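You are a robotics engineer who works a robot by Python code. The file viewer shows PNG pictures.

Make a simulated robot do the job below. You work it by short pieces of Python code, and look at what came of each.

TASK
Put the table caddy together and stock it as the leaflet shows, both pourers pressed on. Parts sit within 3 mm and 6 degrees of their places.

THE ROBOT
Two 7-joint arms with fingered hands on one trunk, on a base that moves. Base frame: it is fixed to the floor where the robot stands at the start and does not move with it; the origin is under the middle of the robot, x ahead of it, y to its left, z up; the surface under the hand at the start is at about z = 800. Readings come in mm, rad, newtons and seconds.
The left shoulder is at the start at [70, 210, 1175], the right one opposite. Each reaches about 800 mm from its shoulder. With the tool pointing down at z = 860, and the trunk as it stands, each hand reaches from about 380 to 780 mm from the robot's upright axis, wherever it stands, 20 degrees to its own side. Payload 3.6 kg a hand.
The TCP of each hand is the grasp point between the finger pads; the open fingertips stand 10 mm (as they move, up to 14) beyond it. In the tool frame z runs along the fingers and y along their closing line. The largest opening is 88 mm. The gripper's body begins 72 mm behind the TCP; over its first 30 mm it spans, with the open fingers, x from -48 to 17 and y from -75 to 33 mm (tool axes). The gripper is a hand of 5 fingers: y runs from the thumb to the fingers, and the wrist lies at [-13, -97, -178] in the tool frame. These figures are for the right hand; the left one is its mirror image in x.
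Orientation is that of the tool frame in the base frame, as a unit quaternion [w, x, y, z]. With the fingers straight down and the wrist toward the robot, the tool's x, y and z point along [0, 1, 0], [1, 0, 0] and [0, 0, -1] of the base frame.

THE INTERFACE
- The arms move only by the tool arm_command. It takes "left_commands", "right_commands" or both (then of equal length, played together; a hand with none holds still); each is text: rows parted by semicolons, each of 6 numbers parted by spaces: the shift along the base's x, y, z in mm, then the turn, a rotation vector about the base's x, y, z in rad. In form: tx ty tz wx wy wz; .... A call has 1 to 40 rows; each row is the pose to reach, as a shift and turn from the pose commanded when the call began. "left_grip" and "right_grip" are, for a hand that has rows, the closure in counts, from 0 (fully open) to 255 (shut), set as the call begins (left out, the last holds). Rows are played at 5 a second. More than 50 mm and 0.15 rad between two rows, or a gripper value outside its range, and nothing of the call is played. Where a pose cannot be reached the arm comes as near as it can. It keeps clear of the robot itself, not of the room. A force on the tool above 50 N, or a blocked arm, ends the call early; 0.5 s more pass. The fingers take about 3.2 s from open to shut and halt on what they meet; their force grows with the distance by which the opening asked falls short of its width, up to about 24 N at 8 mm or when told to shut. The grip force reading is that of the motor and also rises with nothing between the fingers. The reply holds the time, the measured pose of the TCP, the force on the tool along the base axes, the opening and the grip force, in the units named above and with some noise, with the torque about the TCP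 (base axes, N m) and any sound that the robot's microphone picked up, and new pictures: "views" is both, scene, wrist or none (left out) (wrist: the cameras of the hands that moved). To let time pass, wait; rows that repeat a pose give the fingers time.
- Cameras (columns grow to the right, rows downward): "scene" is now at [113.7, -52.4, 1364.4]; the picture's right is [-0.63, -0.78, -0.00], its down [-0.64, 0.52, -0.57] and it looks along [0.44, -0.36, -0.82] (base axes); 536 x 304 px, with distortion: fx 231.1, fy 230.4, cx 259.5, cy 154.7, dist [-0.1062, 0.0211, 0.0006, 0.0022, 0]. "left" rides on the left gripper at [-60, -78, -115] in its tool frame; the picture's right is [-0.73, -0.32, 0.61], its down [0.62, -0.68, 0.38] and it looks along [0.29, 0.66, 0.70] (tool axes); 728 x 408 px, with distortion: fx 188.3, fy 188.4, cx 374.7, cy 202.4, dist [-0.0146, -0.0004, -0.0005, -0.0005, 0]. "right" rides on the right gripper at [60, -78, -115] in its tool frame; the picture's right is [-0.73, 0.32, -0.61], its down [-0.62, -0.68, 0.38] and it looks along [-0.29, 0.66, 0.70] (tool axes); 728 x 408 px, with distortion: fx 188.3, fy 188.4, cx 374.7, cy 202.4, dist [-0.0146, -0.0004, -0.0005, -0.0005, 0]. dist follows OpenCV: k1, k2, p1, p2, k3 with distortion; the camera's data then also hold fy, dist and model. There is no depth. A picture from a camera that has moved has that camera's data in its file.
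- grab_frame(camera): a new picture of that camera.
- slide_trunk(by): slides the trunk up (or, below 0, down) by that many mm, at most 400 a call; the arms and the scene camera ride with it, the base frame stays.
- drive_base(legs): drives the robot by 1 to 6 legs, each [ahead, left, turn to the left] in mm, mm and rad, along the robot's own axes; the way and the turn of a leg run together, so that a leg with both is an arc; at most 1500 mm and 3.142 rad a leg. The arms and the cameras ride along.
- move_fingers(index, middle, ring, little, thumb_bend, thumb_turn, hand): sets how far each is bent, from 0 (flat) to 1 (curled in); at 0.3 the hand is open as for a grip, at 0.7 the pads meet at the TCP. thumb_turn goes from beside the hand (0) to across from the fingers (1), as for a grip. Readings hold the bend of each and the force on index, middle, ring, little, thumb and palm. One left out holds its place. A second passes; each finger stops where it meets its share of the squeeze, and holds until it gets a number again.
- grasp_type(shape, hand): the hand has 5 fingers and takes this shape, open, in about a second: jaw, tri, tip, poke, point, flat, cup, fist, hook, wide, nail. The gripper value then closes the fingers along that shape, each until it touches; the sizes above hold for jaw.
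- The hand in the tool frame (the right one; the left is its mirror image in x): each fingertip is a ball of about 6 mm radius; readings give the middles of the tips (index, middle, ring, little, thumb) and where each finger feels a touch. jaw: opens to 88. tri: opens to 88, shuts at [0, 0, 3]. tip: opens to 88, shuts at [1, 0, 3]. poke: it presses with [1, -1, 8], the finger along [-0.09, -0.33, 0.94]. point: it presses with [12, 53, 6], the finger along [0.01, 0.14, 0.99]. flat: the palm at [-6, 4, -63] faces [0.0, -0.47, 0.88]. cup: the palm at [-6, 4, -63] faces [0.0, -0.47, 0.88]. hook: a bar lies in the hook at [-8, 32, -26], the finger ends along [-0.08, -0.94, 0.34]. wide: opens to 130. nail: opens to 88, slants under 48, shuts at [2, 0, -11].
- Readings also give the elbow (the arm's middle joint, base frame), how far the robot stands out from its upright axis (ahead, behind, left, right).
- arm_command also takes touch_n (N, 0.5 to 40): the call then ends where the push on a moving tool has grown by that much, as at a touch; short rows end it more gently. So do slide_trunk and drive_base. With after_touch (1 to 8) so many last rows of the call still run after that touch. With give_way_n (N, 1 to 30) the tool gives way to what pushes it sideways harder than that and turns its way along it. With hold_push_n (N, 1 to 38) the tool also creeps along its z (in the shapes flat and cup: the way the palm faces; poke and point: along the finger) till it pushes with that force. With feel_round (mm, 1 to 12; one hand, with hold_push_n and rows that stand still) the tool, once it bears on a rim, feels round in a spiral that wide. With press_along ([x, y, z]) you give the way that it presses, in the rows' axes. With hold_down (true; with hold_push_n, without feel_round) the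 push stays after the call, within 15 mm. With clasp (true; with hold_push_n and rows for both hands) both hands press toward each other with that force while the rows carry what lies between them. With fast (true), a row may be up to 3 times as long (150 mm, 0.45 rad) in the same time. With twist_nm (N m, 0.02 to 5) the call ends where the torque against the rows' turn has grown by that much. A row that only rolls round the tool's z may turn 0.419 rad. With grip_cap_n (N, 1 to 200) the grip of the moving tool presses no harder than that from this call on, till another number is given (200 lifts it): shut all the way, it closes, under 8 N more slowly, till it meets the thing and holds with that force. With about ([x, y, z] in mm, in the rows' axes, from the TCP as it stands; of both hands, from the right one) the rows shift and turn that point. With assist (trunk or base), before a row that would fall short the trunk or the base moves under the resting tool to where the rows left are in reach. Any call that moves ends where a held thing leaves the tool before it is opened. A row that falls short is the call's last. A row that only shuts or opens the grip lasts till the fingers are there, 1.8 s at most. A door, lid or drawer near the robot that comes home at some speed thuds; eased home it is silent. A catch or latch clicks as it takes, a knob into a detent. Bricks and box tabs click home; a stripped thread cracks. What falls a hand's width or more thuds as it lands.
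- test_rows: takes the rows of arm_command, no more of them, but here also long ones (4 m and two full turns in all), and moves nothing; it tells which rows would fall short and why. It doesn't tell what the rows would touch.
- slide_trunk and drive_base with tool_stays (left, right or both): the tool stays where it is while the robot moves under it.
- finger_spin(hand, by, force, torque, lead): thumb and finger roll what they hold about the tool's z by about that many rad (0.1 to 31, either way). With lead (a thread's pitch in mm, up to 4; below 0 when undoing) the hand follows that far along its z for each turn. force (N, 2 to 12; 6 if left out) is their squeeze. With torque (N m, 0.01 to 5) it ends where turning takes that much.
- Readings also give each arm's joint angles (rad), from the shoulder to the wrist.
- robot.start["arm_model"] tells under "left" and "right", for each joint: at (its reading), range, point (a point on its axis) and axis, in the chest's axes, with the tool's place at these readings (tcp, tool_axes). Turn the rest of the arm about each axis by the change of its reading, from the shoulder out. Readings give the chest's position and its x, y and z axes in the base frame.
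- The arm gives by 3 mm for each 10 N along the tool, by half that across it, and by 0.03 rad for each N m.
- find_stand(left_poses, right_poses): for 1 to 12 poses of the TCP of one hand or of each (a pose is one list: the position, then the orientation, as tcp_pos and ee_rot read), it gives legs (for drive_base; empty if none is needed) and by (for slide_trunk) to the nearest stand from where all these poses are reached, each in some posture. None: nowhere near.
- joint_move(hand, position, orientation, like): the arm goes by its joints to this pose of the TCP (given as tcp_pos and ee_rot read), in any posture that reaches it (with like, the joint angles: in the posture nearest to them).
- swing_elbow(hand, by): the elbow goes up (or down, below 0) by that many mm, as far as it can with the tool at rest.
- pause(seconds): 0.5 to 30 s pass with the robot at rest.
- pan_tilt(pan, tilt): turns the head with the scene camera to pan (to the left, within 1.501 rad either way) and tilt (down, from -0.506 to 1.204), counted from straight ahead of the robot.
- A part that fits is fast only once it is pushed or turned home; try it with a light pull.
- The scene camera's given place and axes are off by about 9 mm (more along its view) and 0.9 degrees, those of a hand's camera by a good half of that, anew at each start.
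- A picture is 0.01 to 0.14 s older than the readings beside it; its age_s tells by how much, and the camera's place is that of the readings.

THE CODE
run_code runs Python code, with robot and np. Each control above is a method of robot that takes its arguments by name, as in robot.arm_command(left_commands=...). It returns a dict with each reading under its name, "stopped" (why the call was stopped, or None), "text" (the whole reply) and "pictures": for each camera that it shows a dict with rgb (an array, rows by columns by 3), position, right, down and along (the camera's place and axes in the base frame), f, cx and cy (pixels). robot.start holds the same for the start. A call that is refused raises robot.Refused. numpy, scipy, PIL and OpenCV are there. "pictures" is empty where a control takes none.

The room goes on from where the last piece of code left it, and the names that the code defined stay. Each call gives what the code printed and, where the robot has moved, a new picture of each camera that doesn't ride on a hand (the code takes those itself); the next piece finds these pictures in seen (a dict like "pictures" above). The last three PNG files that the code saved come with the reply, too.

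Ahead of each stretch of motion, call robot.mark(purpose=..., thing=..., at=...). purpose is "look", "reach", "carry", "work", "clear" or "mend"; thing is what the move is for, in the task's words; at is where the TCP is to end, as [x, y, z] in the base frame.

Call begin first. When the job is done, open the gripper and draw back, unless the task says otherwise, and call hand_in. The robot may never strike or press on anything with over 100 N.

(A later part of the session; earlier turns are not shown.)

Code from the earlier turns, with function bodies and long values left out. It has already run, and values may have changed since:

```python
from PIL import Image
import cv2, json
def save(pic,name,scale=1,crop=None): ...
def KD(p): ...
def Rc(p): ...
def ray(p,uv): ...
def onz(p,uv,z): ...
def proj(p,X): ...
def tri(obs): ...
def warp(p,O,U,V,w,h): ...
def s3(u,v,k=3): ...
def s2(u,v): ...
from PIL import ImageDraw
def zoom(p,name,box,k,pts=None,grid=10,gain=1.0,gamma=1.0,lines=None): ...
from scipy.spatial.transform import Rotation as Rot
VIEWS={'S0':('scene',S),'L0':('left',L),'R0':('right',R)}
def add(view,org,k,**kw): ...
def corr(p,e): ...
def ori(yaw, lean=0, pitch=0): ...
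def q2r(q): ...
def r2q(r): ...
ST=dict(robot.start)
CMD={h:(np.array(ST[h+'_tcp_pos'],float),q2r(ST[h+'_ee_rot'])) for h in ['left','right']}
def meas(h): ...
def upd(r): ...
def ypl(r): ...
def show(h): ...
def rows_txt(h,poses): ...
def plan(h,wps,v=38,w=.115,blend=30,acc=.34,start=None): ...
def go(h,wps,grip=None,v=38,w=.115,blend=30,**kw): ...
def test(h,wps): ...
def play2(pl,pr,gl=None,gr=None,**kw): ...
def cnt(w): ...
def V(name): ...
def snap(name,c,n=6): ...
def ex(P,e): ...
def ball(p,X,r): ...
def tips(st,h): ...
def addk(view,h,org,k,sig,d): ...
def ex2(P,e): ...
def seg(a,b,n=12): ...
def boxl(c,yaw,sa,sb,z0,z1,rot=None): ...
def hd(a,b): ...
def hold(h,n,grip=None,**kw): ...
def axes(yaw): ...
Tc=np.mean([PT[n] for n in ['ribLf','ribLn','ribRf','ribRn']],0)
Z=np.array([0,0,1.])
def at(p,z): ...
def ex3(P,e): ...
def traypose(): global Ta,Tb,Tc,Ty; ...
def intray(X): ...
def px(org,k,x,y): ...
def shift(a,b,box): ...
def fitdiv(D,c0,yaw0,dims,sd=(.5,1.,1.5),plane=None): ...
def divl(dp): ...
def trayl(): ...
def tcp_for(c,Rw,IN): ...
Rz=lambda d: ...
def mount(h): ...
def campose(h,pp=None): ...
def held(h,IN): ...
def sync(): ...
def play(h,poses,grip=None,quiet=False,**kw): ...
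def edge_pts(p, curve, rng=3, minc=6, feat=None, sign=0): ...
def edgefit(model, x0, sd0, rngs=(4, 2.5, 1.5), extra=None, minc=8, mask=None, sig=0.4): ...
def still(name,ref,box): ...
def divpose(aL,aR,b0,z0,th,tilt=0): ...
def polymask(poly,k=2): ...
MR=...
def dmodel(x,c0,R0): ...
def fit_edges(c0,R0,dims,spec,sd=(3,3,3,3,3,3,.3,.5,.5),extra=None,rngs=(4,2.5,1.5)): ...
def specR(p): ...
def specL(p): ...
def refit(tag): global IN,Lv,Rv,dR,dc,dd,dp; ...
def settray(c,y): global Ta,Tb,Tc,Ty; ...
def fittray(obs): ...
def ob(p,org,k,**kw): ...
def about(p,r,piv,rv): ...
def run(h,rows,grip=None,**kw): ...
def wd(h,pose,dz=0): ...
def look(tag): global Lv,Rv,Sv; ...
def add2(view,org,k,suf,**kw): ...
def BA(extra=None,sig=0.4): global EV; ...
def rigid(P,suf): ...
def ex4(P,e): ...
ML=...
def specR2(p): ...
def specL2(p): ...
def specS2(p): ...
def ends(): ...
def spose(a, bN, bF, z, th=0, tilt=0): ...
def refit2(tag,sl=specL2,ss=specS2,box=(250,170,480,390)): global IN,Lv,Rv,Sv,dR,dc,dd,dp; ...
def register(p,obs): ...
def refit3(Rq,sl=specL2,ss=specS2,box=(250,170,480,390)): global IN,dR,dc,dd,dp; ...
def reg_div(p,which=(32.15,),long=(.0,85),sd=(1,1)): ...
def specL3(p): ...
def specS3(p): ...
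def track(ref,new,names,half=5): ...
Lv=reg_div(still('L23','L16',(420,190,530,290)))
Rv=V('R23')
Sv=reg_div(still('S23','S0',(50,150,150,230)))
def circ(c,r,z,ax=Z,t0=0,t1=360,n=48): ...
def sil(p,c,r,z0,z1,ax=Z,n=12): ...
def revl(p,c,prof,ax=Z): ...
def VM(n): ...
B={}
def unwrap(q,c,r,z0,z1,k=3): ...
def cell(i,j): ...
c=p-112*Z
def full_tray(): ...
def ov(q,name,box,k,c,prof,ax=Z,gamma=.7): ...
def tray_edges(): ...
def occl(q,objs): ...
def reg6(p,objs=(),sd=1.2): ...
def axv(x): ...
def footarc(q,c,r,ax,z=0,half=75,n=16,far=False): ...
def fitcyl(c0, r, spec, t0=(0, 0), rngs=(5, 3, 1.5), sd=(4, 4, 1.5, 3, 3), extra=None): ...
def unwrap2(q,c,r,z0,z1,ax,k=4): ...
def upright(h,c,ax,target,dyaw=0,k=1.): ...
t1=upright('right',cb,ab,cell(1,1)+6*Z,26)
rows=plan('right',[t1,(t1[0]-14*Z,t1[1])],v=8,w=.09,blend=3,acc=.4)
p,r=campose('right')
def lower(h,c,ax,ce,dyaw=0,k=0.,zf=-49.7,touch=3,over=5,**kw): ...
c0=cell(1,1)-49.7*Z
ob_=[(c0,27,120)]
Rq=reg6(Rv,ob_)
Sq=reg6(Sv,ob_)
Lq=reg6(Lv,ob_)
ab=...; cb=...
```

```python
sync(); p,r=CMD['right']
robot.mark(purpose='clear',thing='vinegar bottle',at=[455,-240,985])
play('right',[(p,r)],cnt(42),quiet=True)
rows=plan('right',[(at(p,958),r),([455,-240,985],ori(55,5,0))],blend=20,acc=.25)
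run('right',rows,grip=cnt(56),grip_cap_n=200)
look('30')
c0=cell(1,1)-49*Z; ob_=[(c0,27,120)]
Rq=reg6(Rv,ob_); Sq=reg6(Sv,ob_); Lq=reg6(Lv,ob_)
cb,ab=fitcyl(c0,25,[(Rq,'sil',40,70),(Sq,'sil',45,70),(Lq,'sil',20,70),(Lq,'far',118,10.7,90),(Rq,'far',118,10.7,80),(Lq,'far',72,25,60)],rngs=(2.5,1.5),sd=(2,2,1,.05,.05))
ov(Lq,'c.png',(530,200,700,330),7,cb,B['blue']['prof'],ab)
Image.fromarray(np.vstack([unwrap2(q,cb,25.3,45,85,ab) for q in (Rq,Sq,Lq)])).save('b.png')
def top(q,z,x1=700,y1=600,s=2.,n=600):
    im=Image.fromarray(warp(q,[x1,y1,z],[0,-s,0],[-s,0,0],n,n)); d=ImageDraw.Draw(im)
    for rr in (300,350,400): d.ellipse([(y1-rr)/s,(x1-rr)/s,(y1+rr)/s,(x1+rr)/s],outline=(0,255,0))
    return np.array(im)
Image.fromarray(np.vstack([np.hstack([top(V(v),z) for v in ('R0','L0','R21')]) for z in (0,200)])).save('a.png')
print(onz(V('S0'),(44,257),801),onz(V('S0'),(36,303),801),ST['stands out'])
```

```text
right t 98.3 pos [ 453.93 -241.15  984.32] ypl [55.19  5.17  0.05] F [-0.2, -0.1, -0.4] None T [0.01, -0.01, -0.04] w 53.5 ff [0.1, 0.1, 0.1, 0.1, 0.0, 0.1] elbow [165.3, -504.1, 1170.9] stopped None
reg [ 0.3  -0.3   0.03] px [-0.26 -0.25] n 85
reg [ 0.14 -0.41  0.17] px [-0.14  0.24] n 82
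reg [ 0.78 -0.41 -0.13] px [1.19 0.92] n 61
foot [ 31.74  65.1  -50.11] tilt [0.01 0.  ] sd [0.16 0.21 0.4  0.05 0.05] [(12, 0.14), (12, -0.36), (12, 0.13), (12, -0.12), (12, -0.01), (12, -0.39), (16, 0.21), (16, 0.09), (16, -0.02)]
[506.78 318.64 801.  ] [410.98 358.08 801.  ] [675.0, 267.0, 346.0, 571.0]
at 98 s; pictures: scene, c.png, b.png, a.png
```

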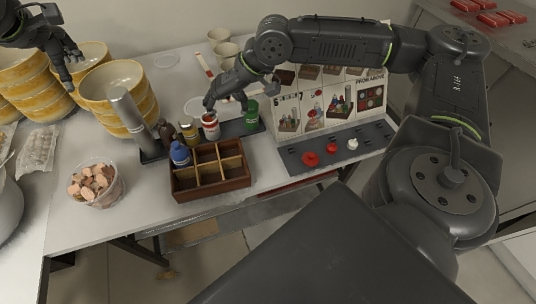

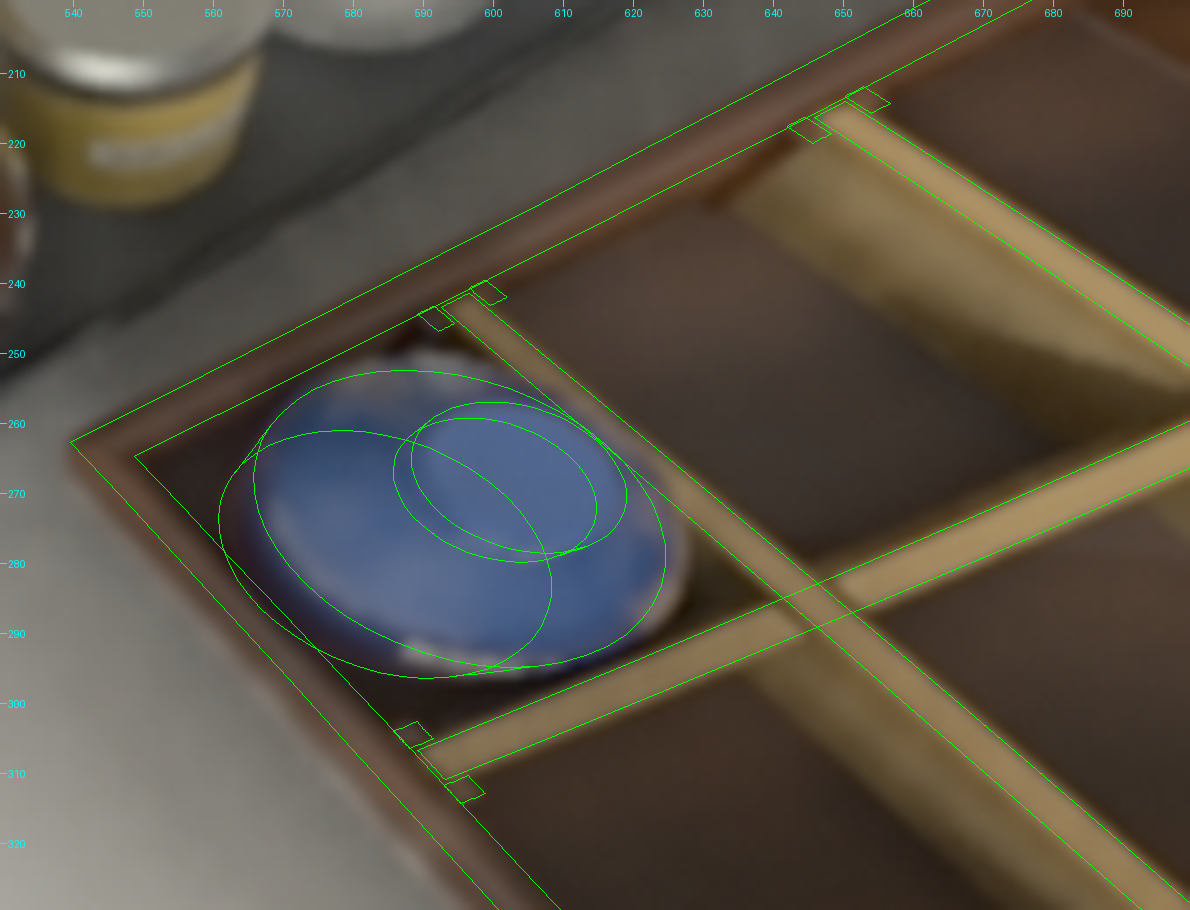

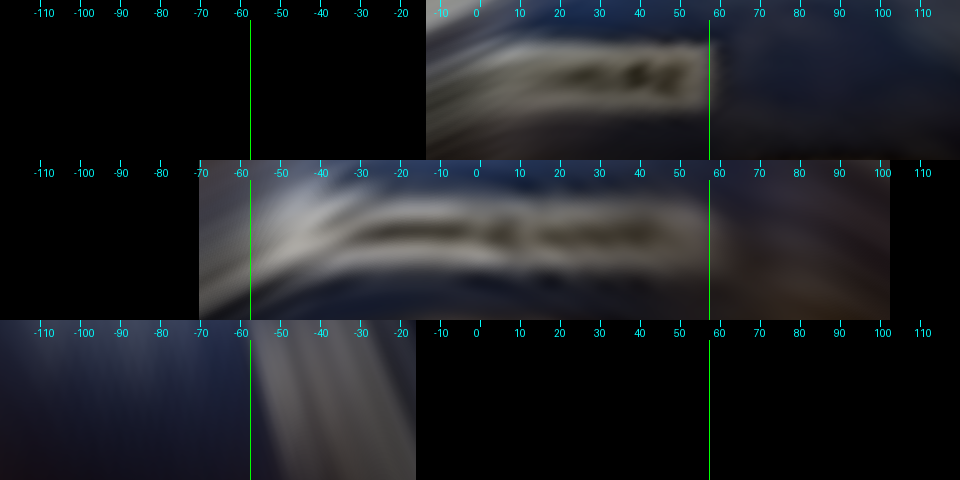

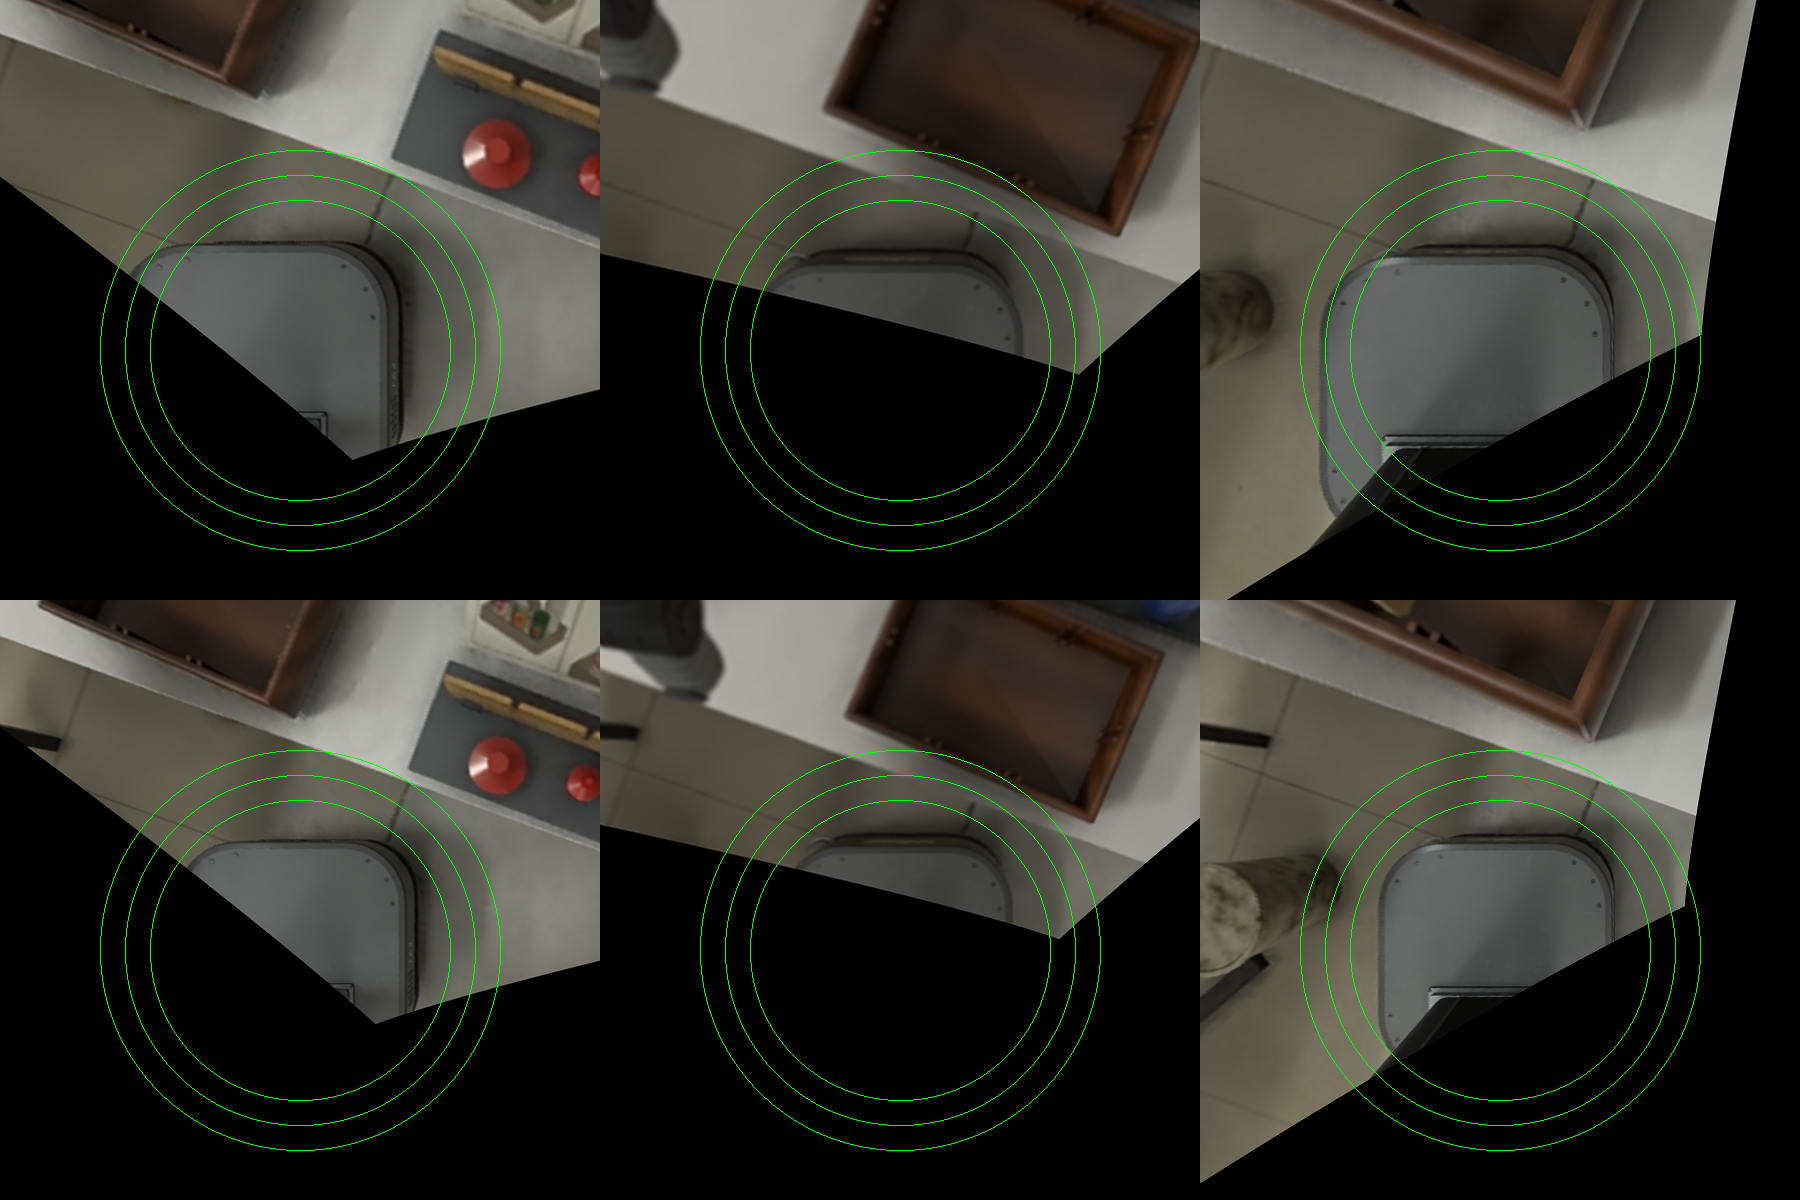

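```python
def toolwarp(view,rv,O,U,Vv,w,h,k=4,gamma=.6):
    p,r=campose('right',VIEWS[rv][1]); a=warp(V(view),p+r.apply(O),r.apply(U)/k,r.apply(Vv)/k,w*k,h*k)
    im=Image.fromarray((255*(a/255.)**gamma).astype(np.uint8)); d=ImageDraw.Draw(im)
    for i in range(0,w,20): d.line([(i*k,0),(i*k,h*k)],fill=(0,160,160)); d.text((i*k+2,2),str(int((np.array(O)+i*np.array(U))@np.abs(U))),fill=(255,255,0))
    for i in range(0,h,20): d.line([(0,i*k),(w*k,i*k)],fill=(0,160,160)); d.text((2,i*k+2),str(int((np.array(O)+i*np.array(Vv))@np.abs(Vv))),fill=(255,255,0))
    return np.array(im)
Image.fromarray(np.hstack([toolwarp(v,rv,[7,80,-240],[0,-1,0],[0,0,1],240,260,3) for v,rv in [('L25','R25'),('S30','R30')]])).save('a.png')
Image.fromarray(np.hstack([toolwarp('L25','R25',[-30,80,-120],[0,-1,0],[0,0,1],140,140,4),toolwarp('L19','R19',[60,80,-55],[-1,0,0],[0,-1,0],140,140,4),toolwarp('S30','R30',[-30,80,-120],[0,-1,0],[0,0,1],140,140,4)])).save('b.png')
save(V('R28'),'c.png',2)
```

```text
at 98 s; pictures: a.png, b.png, c.png
```

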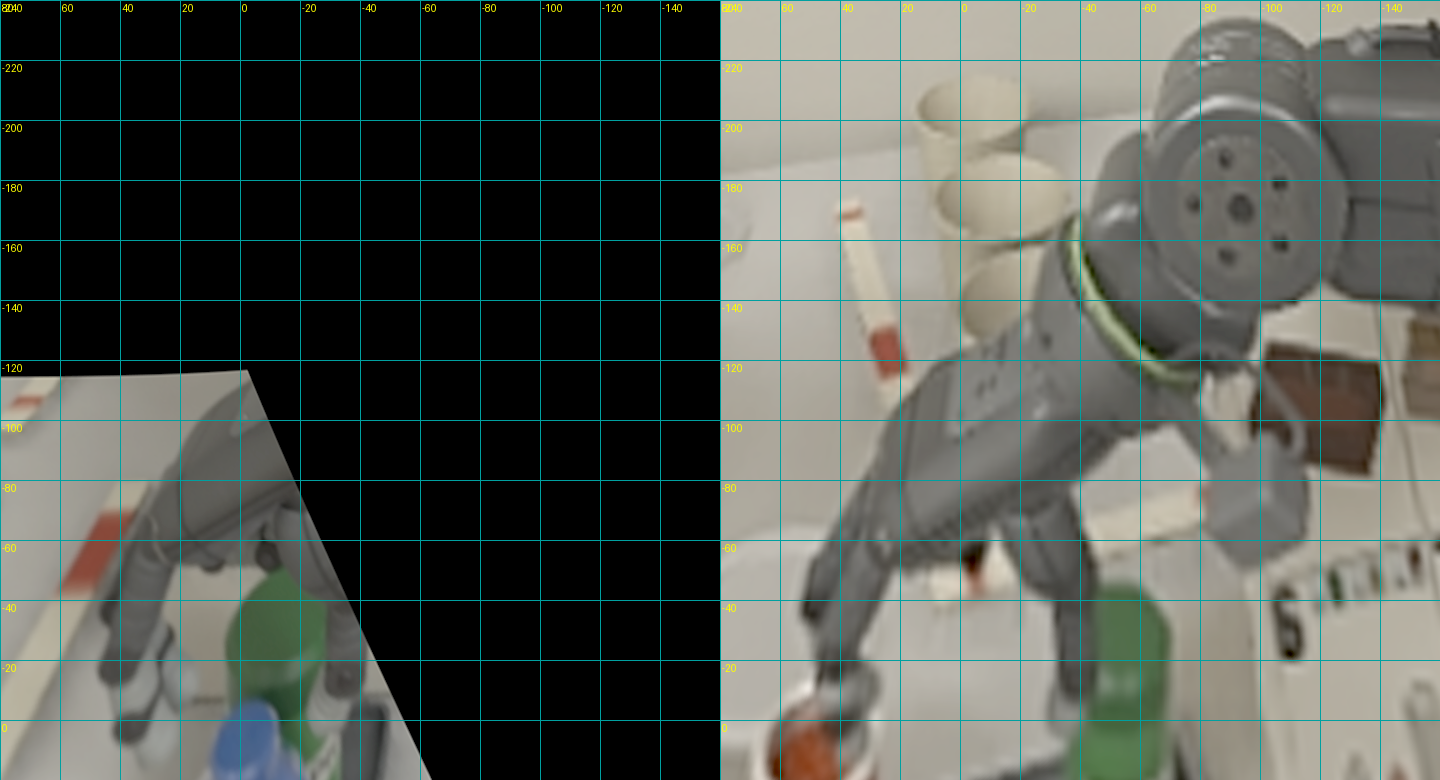

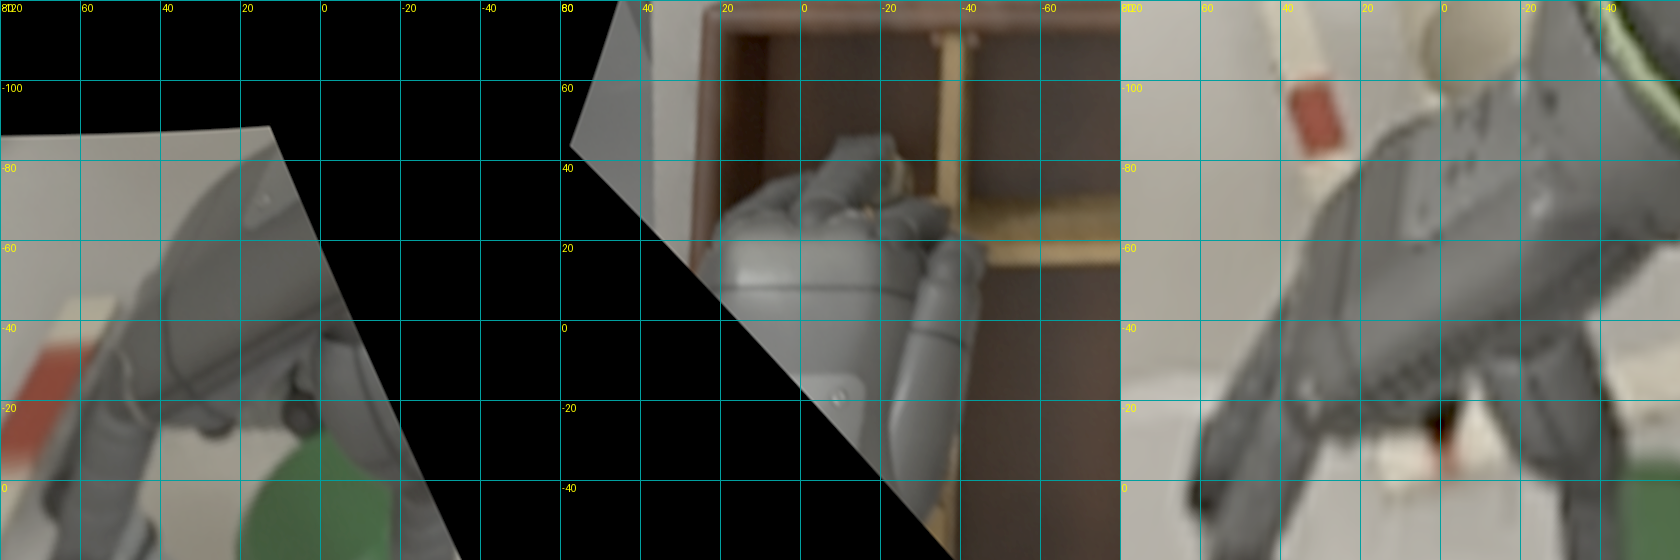

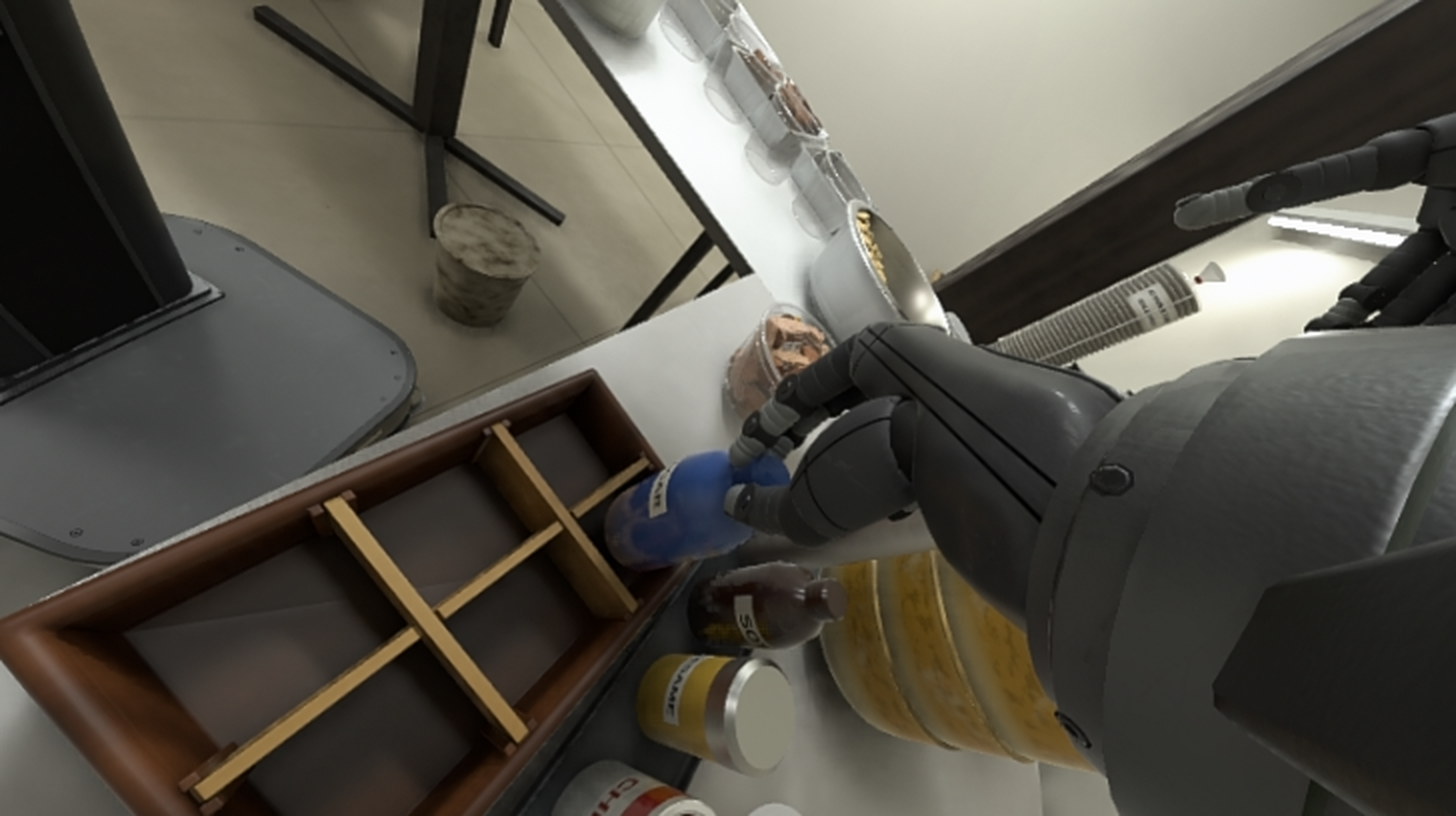

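```python
look('31')
zoom(Sv,'s.png',(0,0,536,304),3,grid=50,gamma=.8)
zoom(Lv,'l.png',(0,0,728,408),2,grid=50,gamma=.8)
zoom(Rv,'r.png',(0,0,728,408),2,grid=50,gamma=.8)
```

```text
at 98 s; pictures: s.png, l.png, r.png
```

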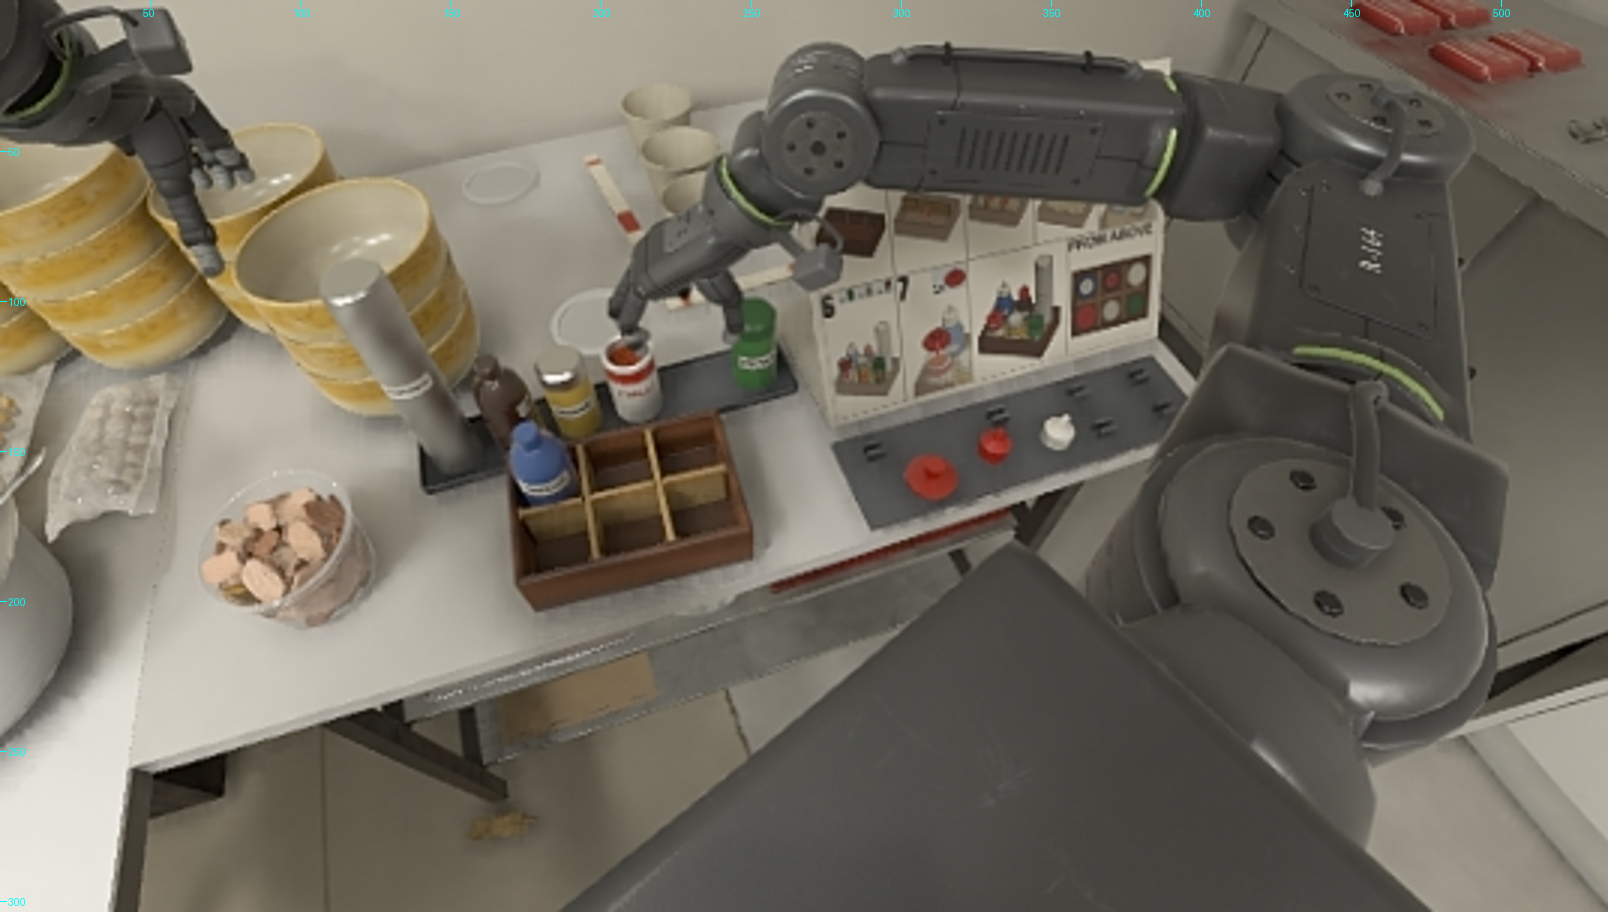

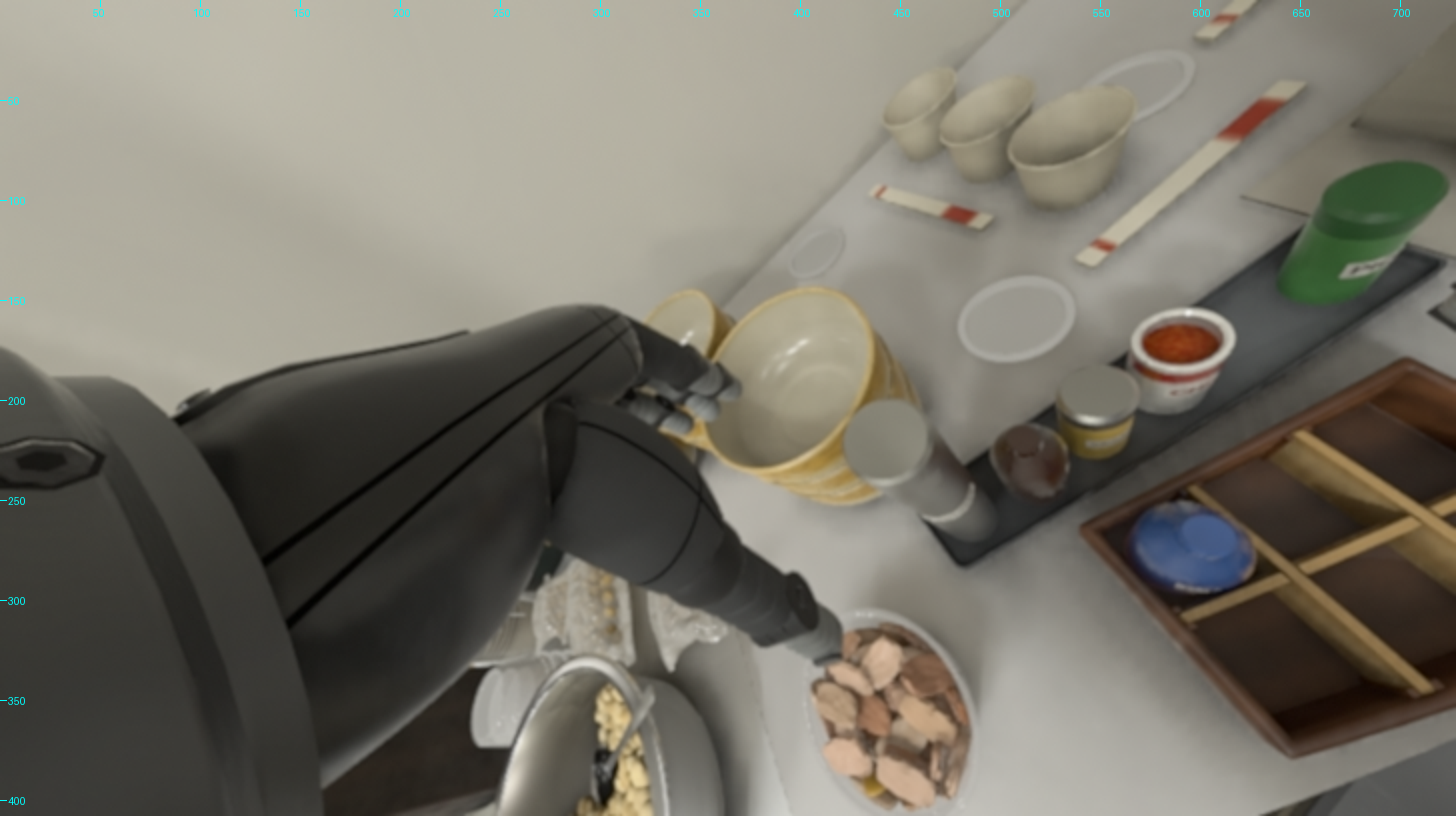

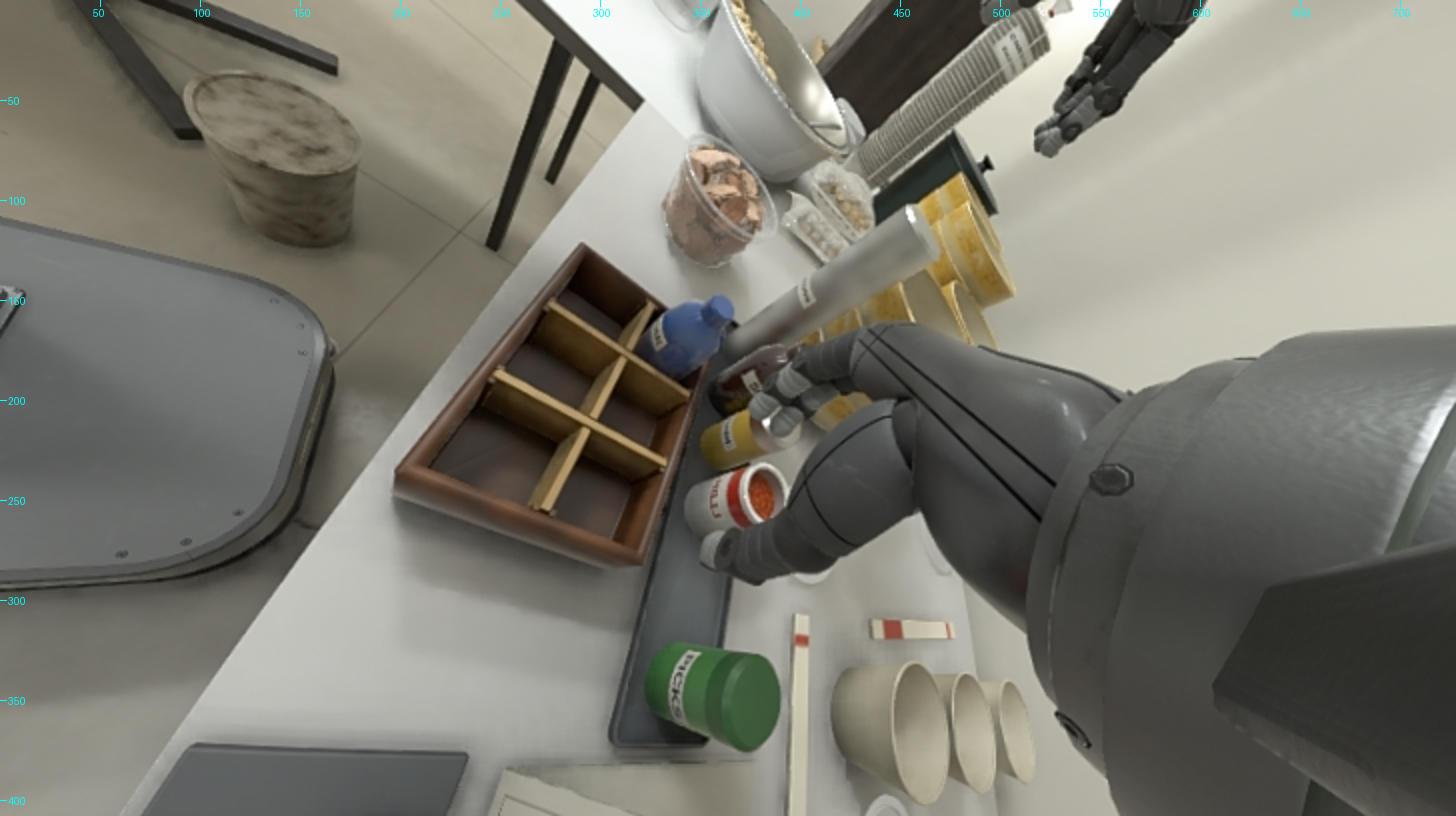

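```python
def handmodel(h,w):
    s=1 if h=='right' else -1; y=w/2+6
    pip=np.interp(w,[0,40,54,88],[30,39,44,52])
    C=[]
    for x0,x1,n in ((7.5,9,'index'),(-7.5,-8,'middle')):
        C+=[(n,(x0,y,3),(x0,y+(pip-y)*.6,-11),6.5,7.5),(n,(x0,y+(pip-y)*.6,-11),(x1,pip,-30),7.5,8.5),(n,(x1,pip,-30),(x1,25,-62),8.5,11)]
    C+=[('ring',(-23,25,-62),(-23,22,-42),10,8),('ring',(-23,22,-42),(-23,-5,-48),8,7),('little',(-38,20,-68),(-38,20,-46),10,8),('little',(-38,20,-46),(-38,-5,-52),8,7)]
    C+=[('thumb',(0,-y,2),(0,-max(y+8,36),-16),6.5,9),('thumb',(0,-max(y+8,36),-16),(2,-33,-50),9,13),('thumb',(2,-33,-50),(2,-30,-80),13,17)]
    for x in (4,-14,-32): C+=[('palm',(x,18,-70),(x*.8-3,-50,-115),16,22)]
    C+=[('wrist',(-13,-60,-125),(-13,-97,-178),35,48),('cam',(60,-78,-115),(62,-86,-124),20,20),('cam',(62,-86,-124),(20,-80,-150),8,8)]
    P=[];Rr=[];N=[]
    for n,a,b,r0,r1 in C:
        a=np.array(a,float);b=np.array(b,float);k=max(2,int(np.linalg.norm(b-a)/4)+1);t=np.linspace(0,1,k)
        P.append(a+t[:,None]*(b-a));Rr.append(r0+t*(r1-r0));N+=[n]*k
    return np.vstack(P)*[s,1,1],np.concatenate(Rr),np.array(N)
def dcyl(P,c,r,z0,z1):
    d=np.linalg.norm(P[:,:2]-c[:2],axis=1)-r; z=P[:,2]-c[2]; e=np.maximum(z0-z,z-z1)
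    return np.where((d<0)&(e<0),np.maximum(d,e),np.hypot(np.maximum(d,0),np.maximum(e,0)))
BOT=[(25,0,72),(22,72,85),(18,85,95),(14,95,103),(11,103,118)]
PROF=dict(blue=BOT,brown=BOT,tube=[(25,0,234)],yellow=[(23.5,0,91)],green=[(23.5,0,91)],chilli=[(24.7,0,81)])
POS={n:np.array(B[n]['c'],float) for n in PROF if n in B}; POS['blue']=Tc+31.7*Ta+65.1*Tb-49.7*Z
def clear(h,pose,w,skip=(),pos=None,prof=None,lim=25):
    P,Rr,N=handmodel(h,w); X=pose[0]+pose[1].apply(P); o={}
    pos={**POS,**(pos or {})}; prof={**PROF,**(prof or {})}
    for n,c in pos.items():
        if n in skip: continue
        d=np.min([dcyl(X,c,*q) for q in prof[n]],0)-Rr; i=d.argmin()
        if d[i]<lim: o[n]=(round(float(d[i]),1),str(N[i]))
    T=intray(X); d=np.linalg.norm(np.maximum(np.c_[abs(T[:,0])-70,abs(T[:,1])-102,T[:,2]],0),axis=1)-Rr; i=d.argmin()
    if d[i]<lim: o['tray']=(round(float(d[i]),1),str(N[i]))
    return o
def clearpath(h,rows,w,**kw):
    o={}
    for i,p in enumerate(rows):
        for n,v in clear(h,p,w,**kw).items():
            if n not in o or v[0]<o[n][0]: o[n]=v+(i,)
    return o
print(POS, B['brown']['prof'])
for yaw in (-25,-15,-5):
  for lean in (-10,-15,-20,-25):
    print(yaw,lean,clear('left',(at(POS['brown'],915.5),ori(yaw,lean)),44,skip=['brown']),clear('left',(at(cell(1,0),917.7),ori(yaw-93,lean)),40,skip=['brown']))
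print({k:ST[k] for k in ST if 'stand' in k or 'robot' in k or 'elbow' in k or 'chest' in k})
```

```text
{'blue': array([ 501.4 , -104.39,  806.22]), 'brown': array([ 597.1 , -111.94,  804.  ]), 'tube': array([625.36, -50.08, 804.  ]), 'yellow': array([ 581.32, -171.21,  804.  ]), 'green': array([ 516.43, -352.69,  804.  ]), 'chilli': array([ 559.55, -232.  ,  804.  ])} [(25, 0, 70), (11, 103, 118)]
-25 -10 {'tube': (7.1, 'little')} {'blue': (11.2, 'thumb')}
-25 -15 {'tube': (12.1, 'little')} {'blue': (11.0, 'thumb')}
-25 -20 {'tube': (17.2, 'little')} {'blue': (10.8, 'thumb')}
-25 -25 {'tube': (22.4, 'little')} {'blue': (10.6, 'thumb')}
-15 -10 {'tube': (5.2, 'little')} {'blue': (12.2, 'thumb')}
-15 -15 {'tube': (9.9, 'little')} {'blue': (12.4, 'thumb')}
-15 -20 {'tube': (14.8, 'little')} {'blue': (12.7, 'thumb')}
-15 -25 {'tube': (19.8, 'little')} {'blue': (12.9, 'thumb')}
-5 -10 {'tube': (1.8, 'little')} {'blue': (15.1, 'thumb')}
-5 -15 {'tube': (6.4, 'little')} {'blue': (15.8, 'thumb')}
-5 -20 {'tube': (11.2, 'little')} {'blue': (16.4, 'thumb')}
-5 -25 {'tube': (16.2, 'little')} {'blue': (17.1, 'thumb')}
{'left_elbow': [343.1, 273.7, 1303.4], 'right_elbow': [165.3, -504.1, 1170.9], 'robot x, y, heading': [-0.7, -1.1, 0.001], 'stands out': [675.0, 267.0, 346.0, 571.0], 'chest position': [2.6, -1.2, 1176.7], 'chest axes': [[1.0, 0.0, -0.0028], [0.0, 1.0, 0.0012], [0.0028, -0.0012, 1.0]]}
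at 98 s; pictures: none, as the robot has not moved
```

```python
robot.mark(purpose='reach',thing='soy bottle',at=[597,-112,915])
r=upd(robot.drive_base(legs=[[0,0,-0.38]])); print(r['text'])
r=upd(robot.pan_tilt(pan=-0.15,tilt=0.96))
sync()
for h in CMD: print(h,CMD[h][0],ypl(CMD[h][1]))
def look2(tag):
    global Rv,Lv,Sv
    snap('R'+tag,'right'); snap('L'+tag,'left'); snap('S'+tag,'scene')
    Lv=V('L'+tag); Rv=V('R'+tag); Rv['mask']=MR; Sv=V('S'+tag)
    if 'ML' in globals(): Lv['mask']=ML
def allobj(q):
    o=list(full_tray())
    for n,c in POS.items():
        pr=PROF[n]; pr=[(25,0,70),(11,103,118)] if pr is BOT else pr
        o+=revl(q,c,pr)
    return [proj(q,l) for l in o]
look2('32')
zoom(Sv,'s.png',(0,0,536,304),3,grid=50,gamma=.8,lines=allobj(Sv))
zoom(Lv,'l.png',(0,0,728,408),2,grid=50,gamma=.8,lines=allobj(Lv))
zoom(Rv,'r.png',(0,0,728,408),2,grid=50,gamma=.8,lines=allobj(Rv))
```

```text
time: 100.0
left_tcp_pos: [564.9, -229.8, 1129.0]
left_ee_rot: [0.0, 0.915, 0.403, 0.002]
left_wrist_force: [-0.7, 0.6, 0.8]
left_torque: [0.02, 0.01, 0.0]
left_grip_width: 87.6
left_finger_force: 0.2
left_shape: jaw
left_bend: [0.3, 0.3, 0.3, 0.3, 0.3, 0.97]
left_finger forces: [0.0, 0.0, 0.0, 0.0, 0.0, 0.0]
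left_fingertips: [[-5.5, 48.9, 2.2], [8.9, 50.3, 2.3], [22.5, 49.5, 0.8], [35.8, 48.0, -15.7], [0.2, -50.6, 0.3]]
left_joint angles: [2.035, 0.304, -1.843, 1.382, 1.588, -1.042, 0.773]
left_elbow: [420.2, 130.1, 1305.5]
right_tcp_pos: [332.2, -389.8, 984.5]
right_ee_rot: [0.038, 0.471, 0.881, -0.021]
right_wrist_force: [0.7, -0.5, -0.1]
right_torque: [-0.01, 0.01, 0.01]
right_grip_width: 53.5
right_finger_force: 0.1
right_shape: tri
right_bend: [0.45, 0.44, 0.95, 0.96, 0.47, 1.0]
right_finger forces: [0.1, 0.1, 0.0, 0.0, 0.0, 0.0]
right_fingertips: [[7.2, 34.0, 3.2], [-7.5, 34.6, 3.4], [-20.3, -6.6, -46.3], [-30.1, -6.9, -52.2], [-0.5, -35.2, 1.4]]
right_joint angles: [1.504, 1.351, -1.539, 2.14, 1.583, -0.901, -0.222]
right_elbow: [-31.1, -528.4, 1170.9]
trunk travel left (down, up): [-712.0, 228.0]
robot x, y, heading: [-3.0, -0.8, -0.378]
stands out: [676.0, 267.0, 347.0, 570.0]
chest position: [2.5, -1.6, 1176.7]
chest axes: [[0.9298, -0.3681, -0.003], [0.3681, 0.9298, 0.0005], [0.0026, -0.0016, 1.0]]
head pan, tilt: [-0.684, 0.963]
left [ 566.45 -229.64 1130.12] [-42.53  -0.16   0.23]
right [ 332.8  -390.47  984.17] [33.76  5.21 -0.02]
at 101 s; pictures: scene, s.png, l.png, r.png
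```

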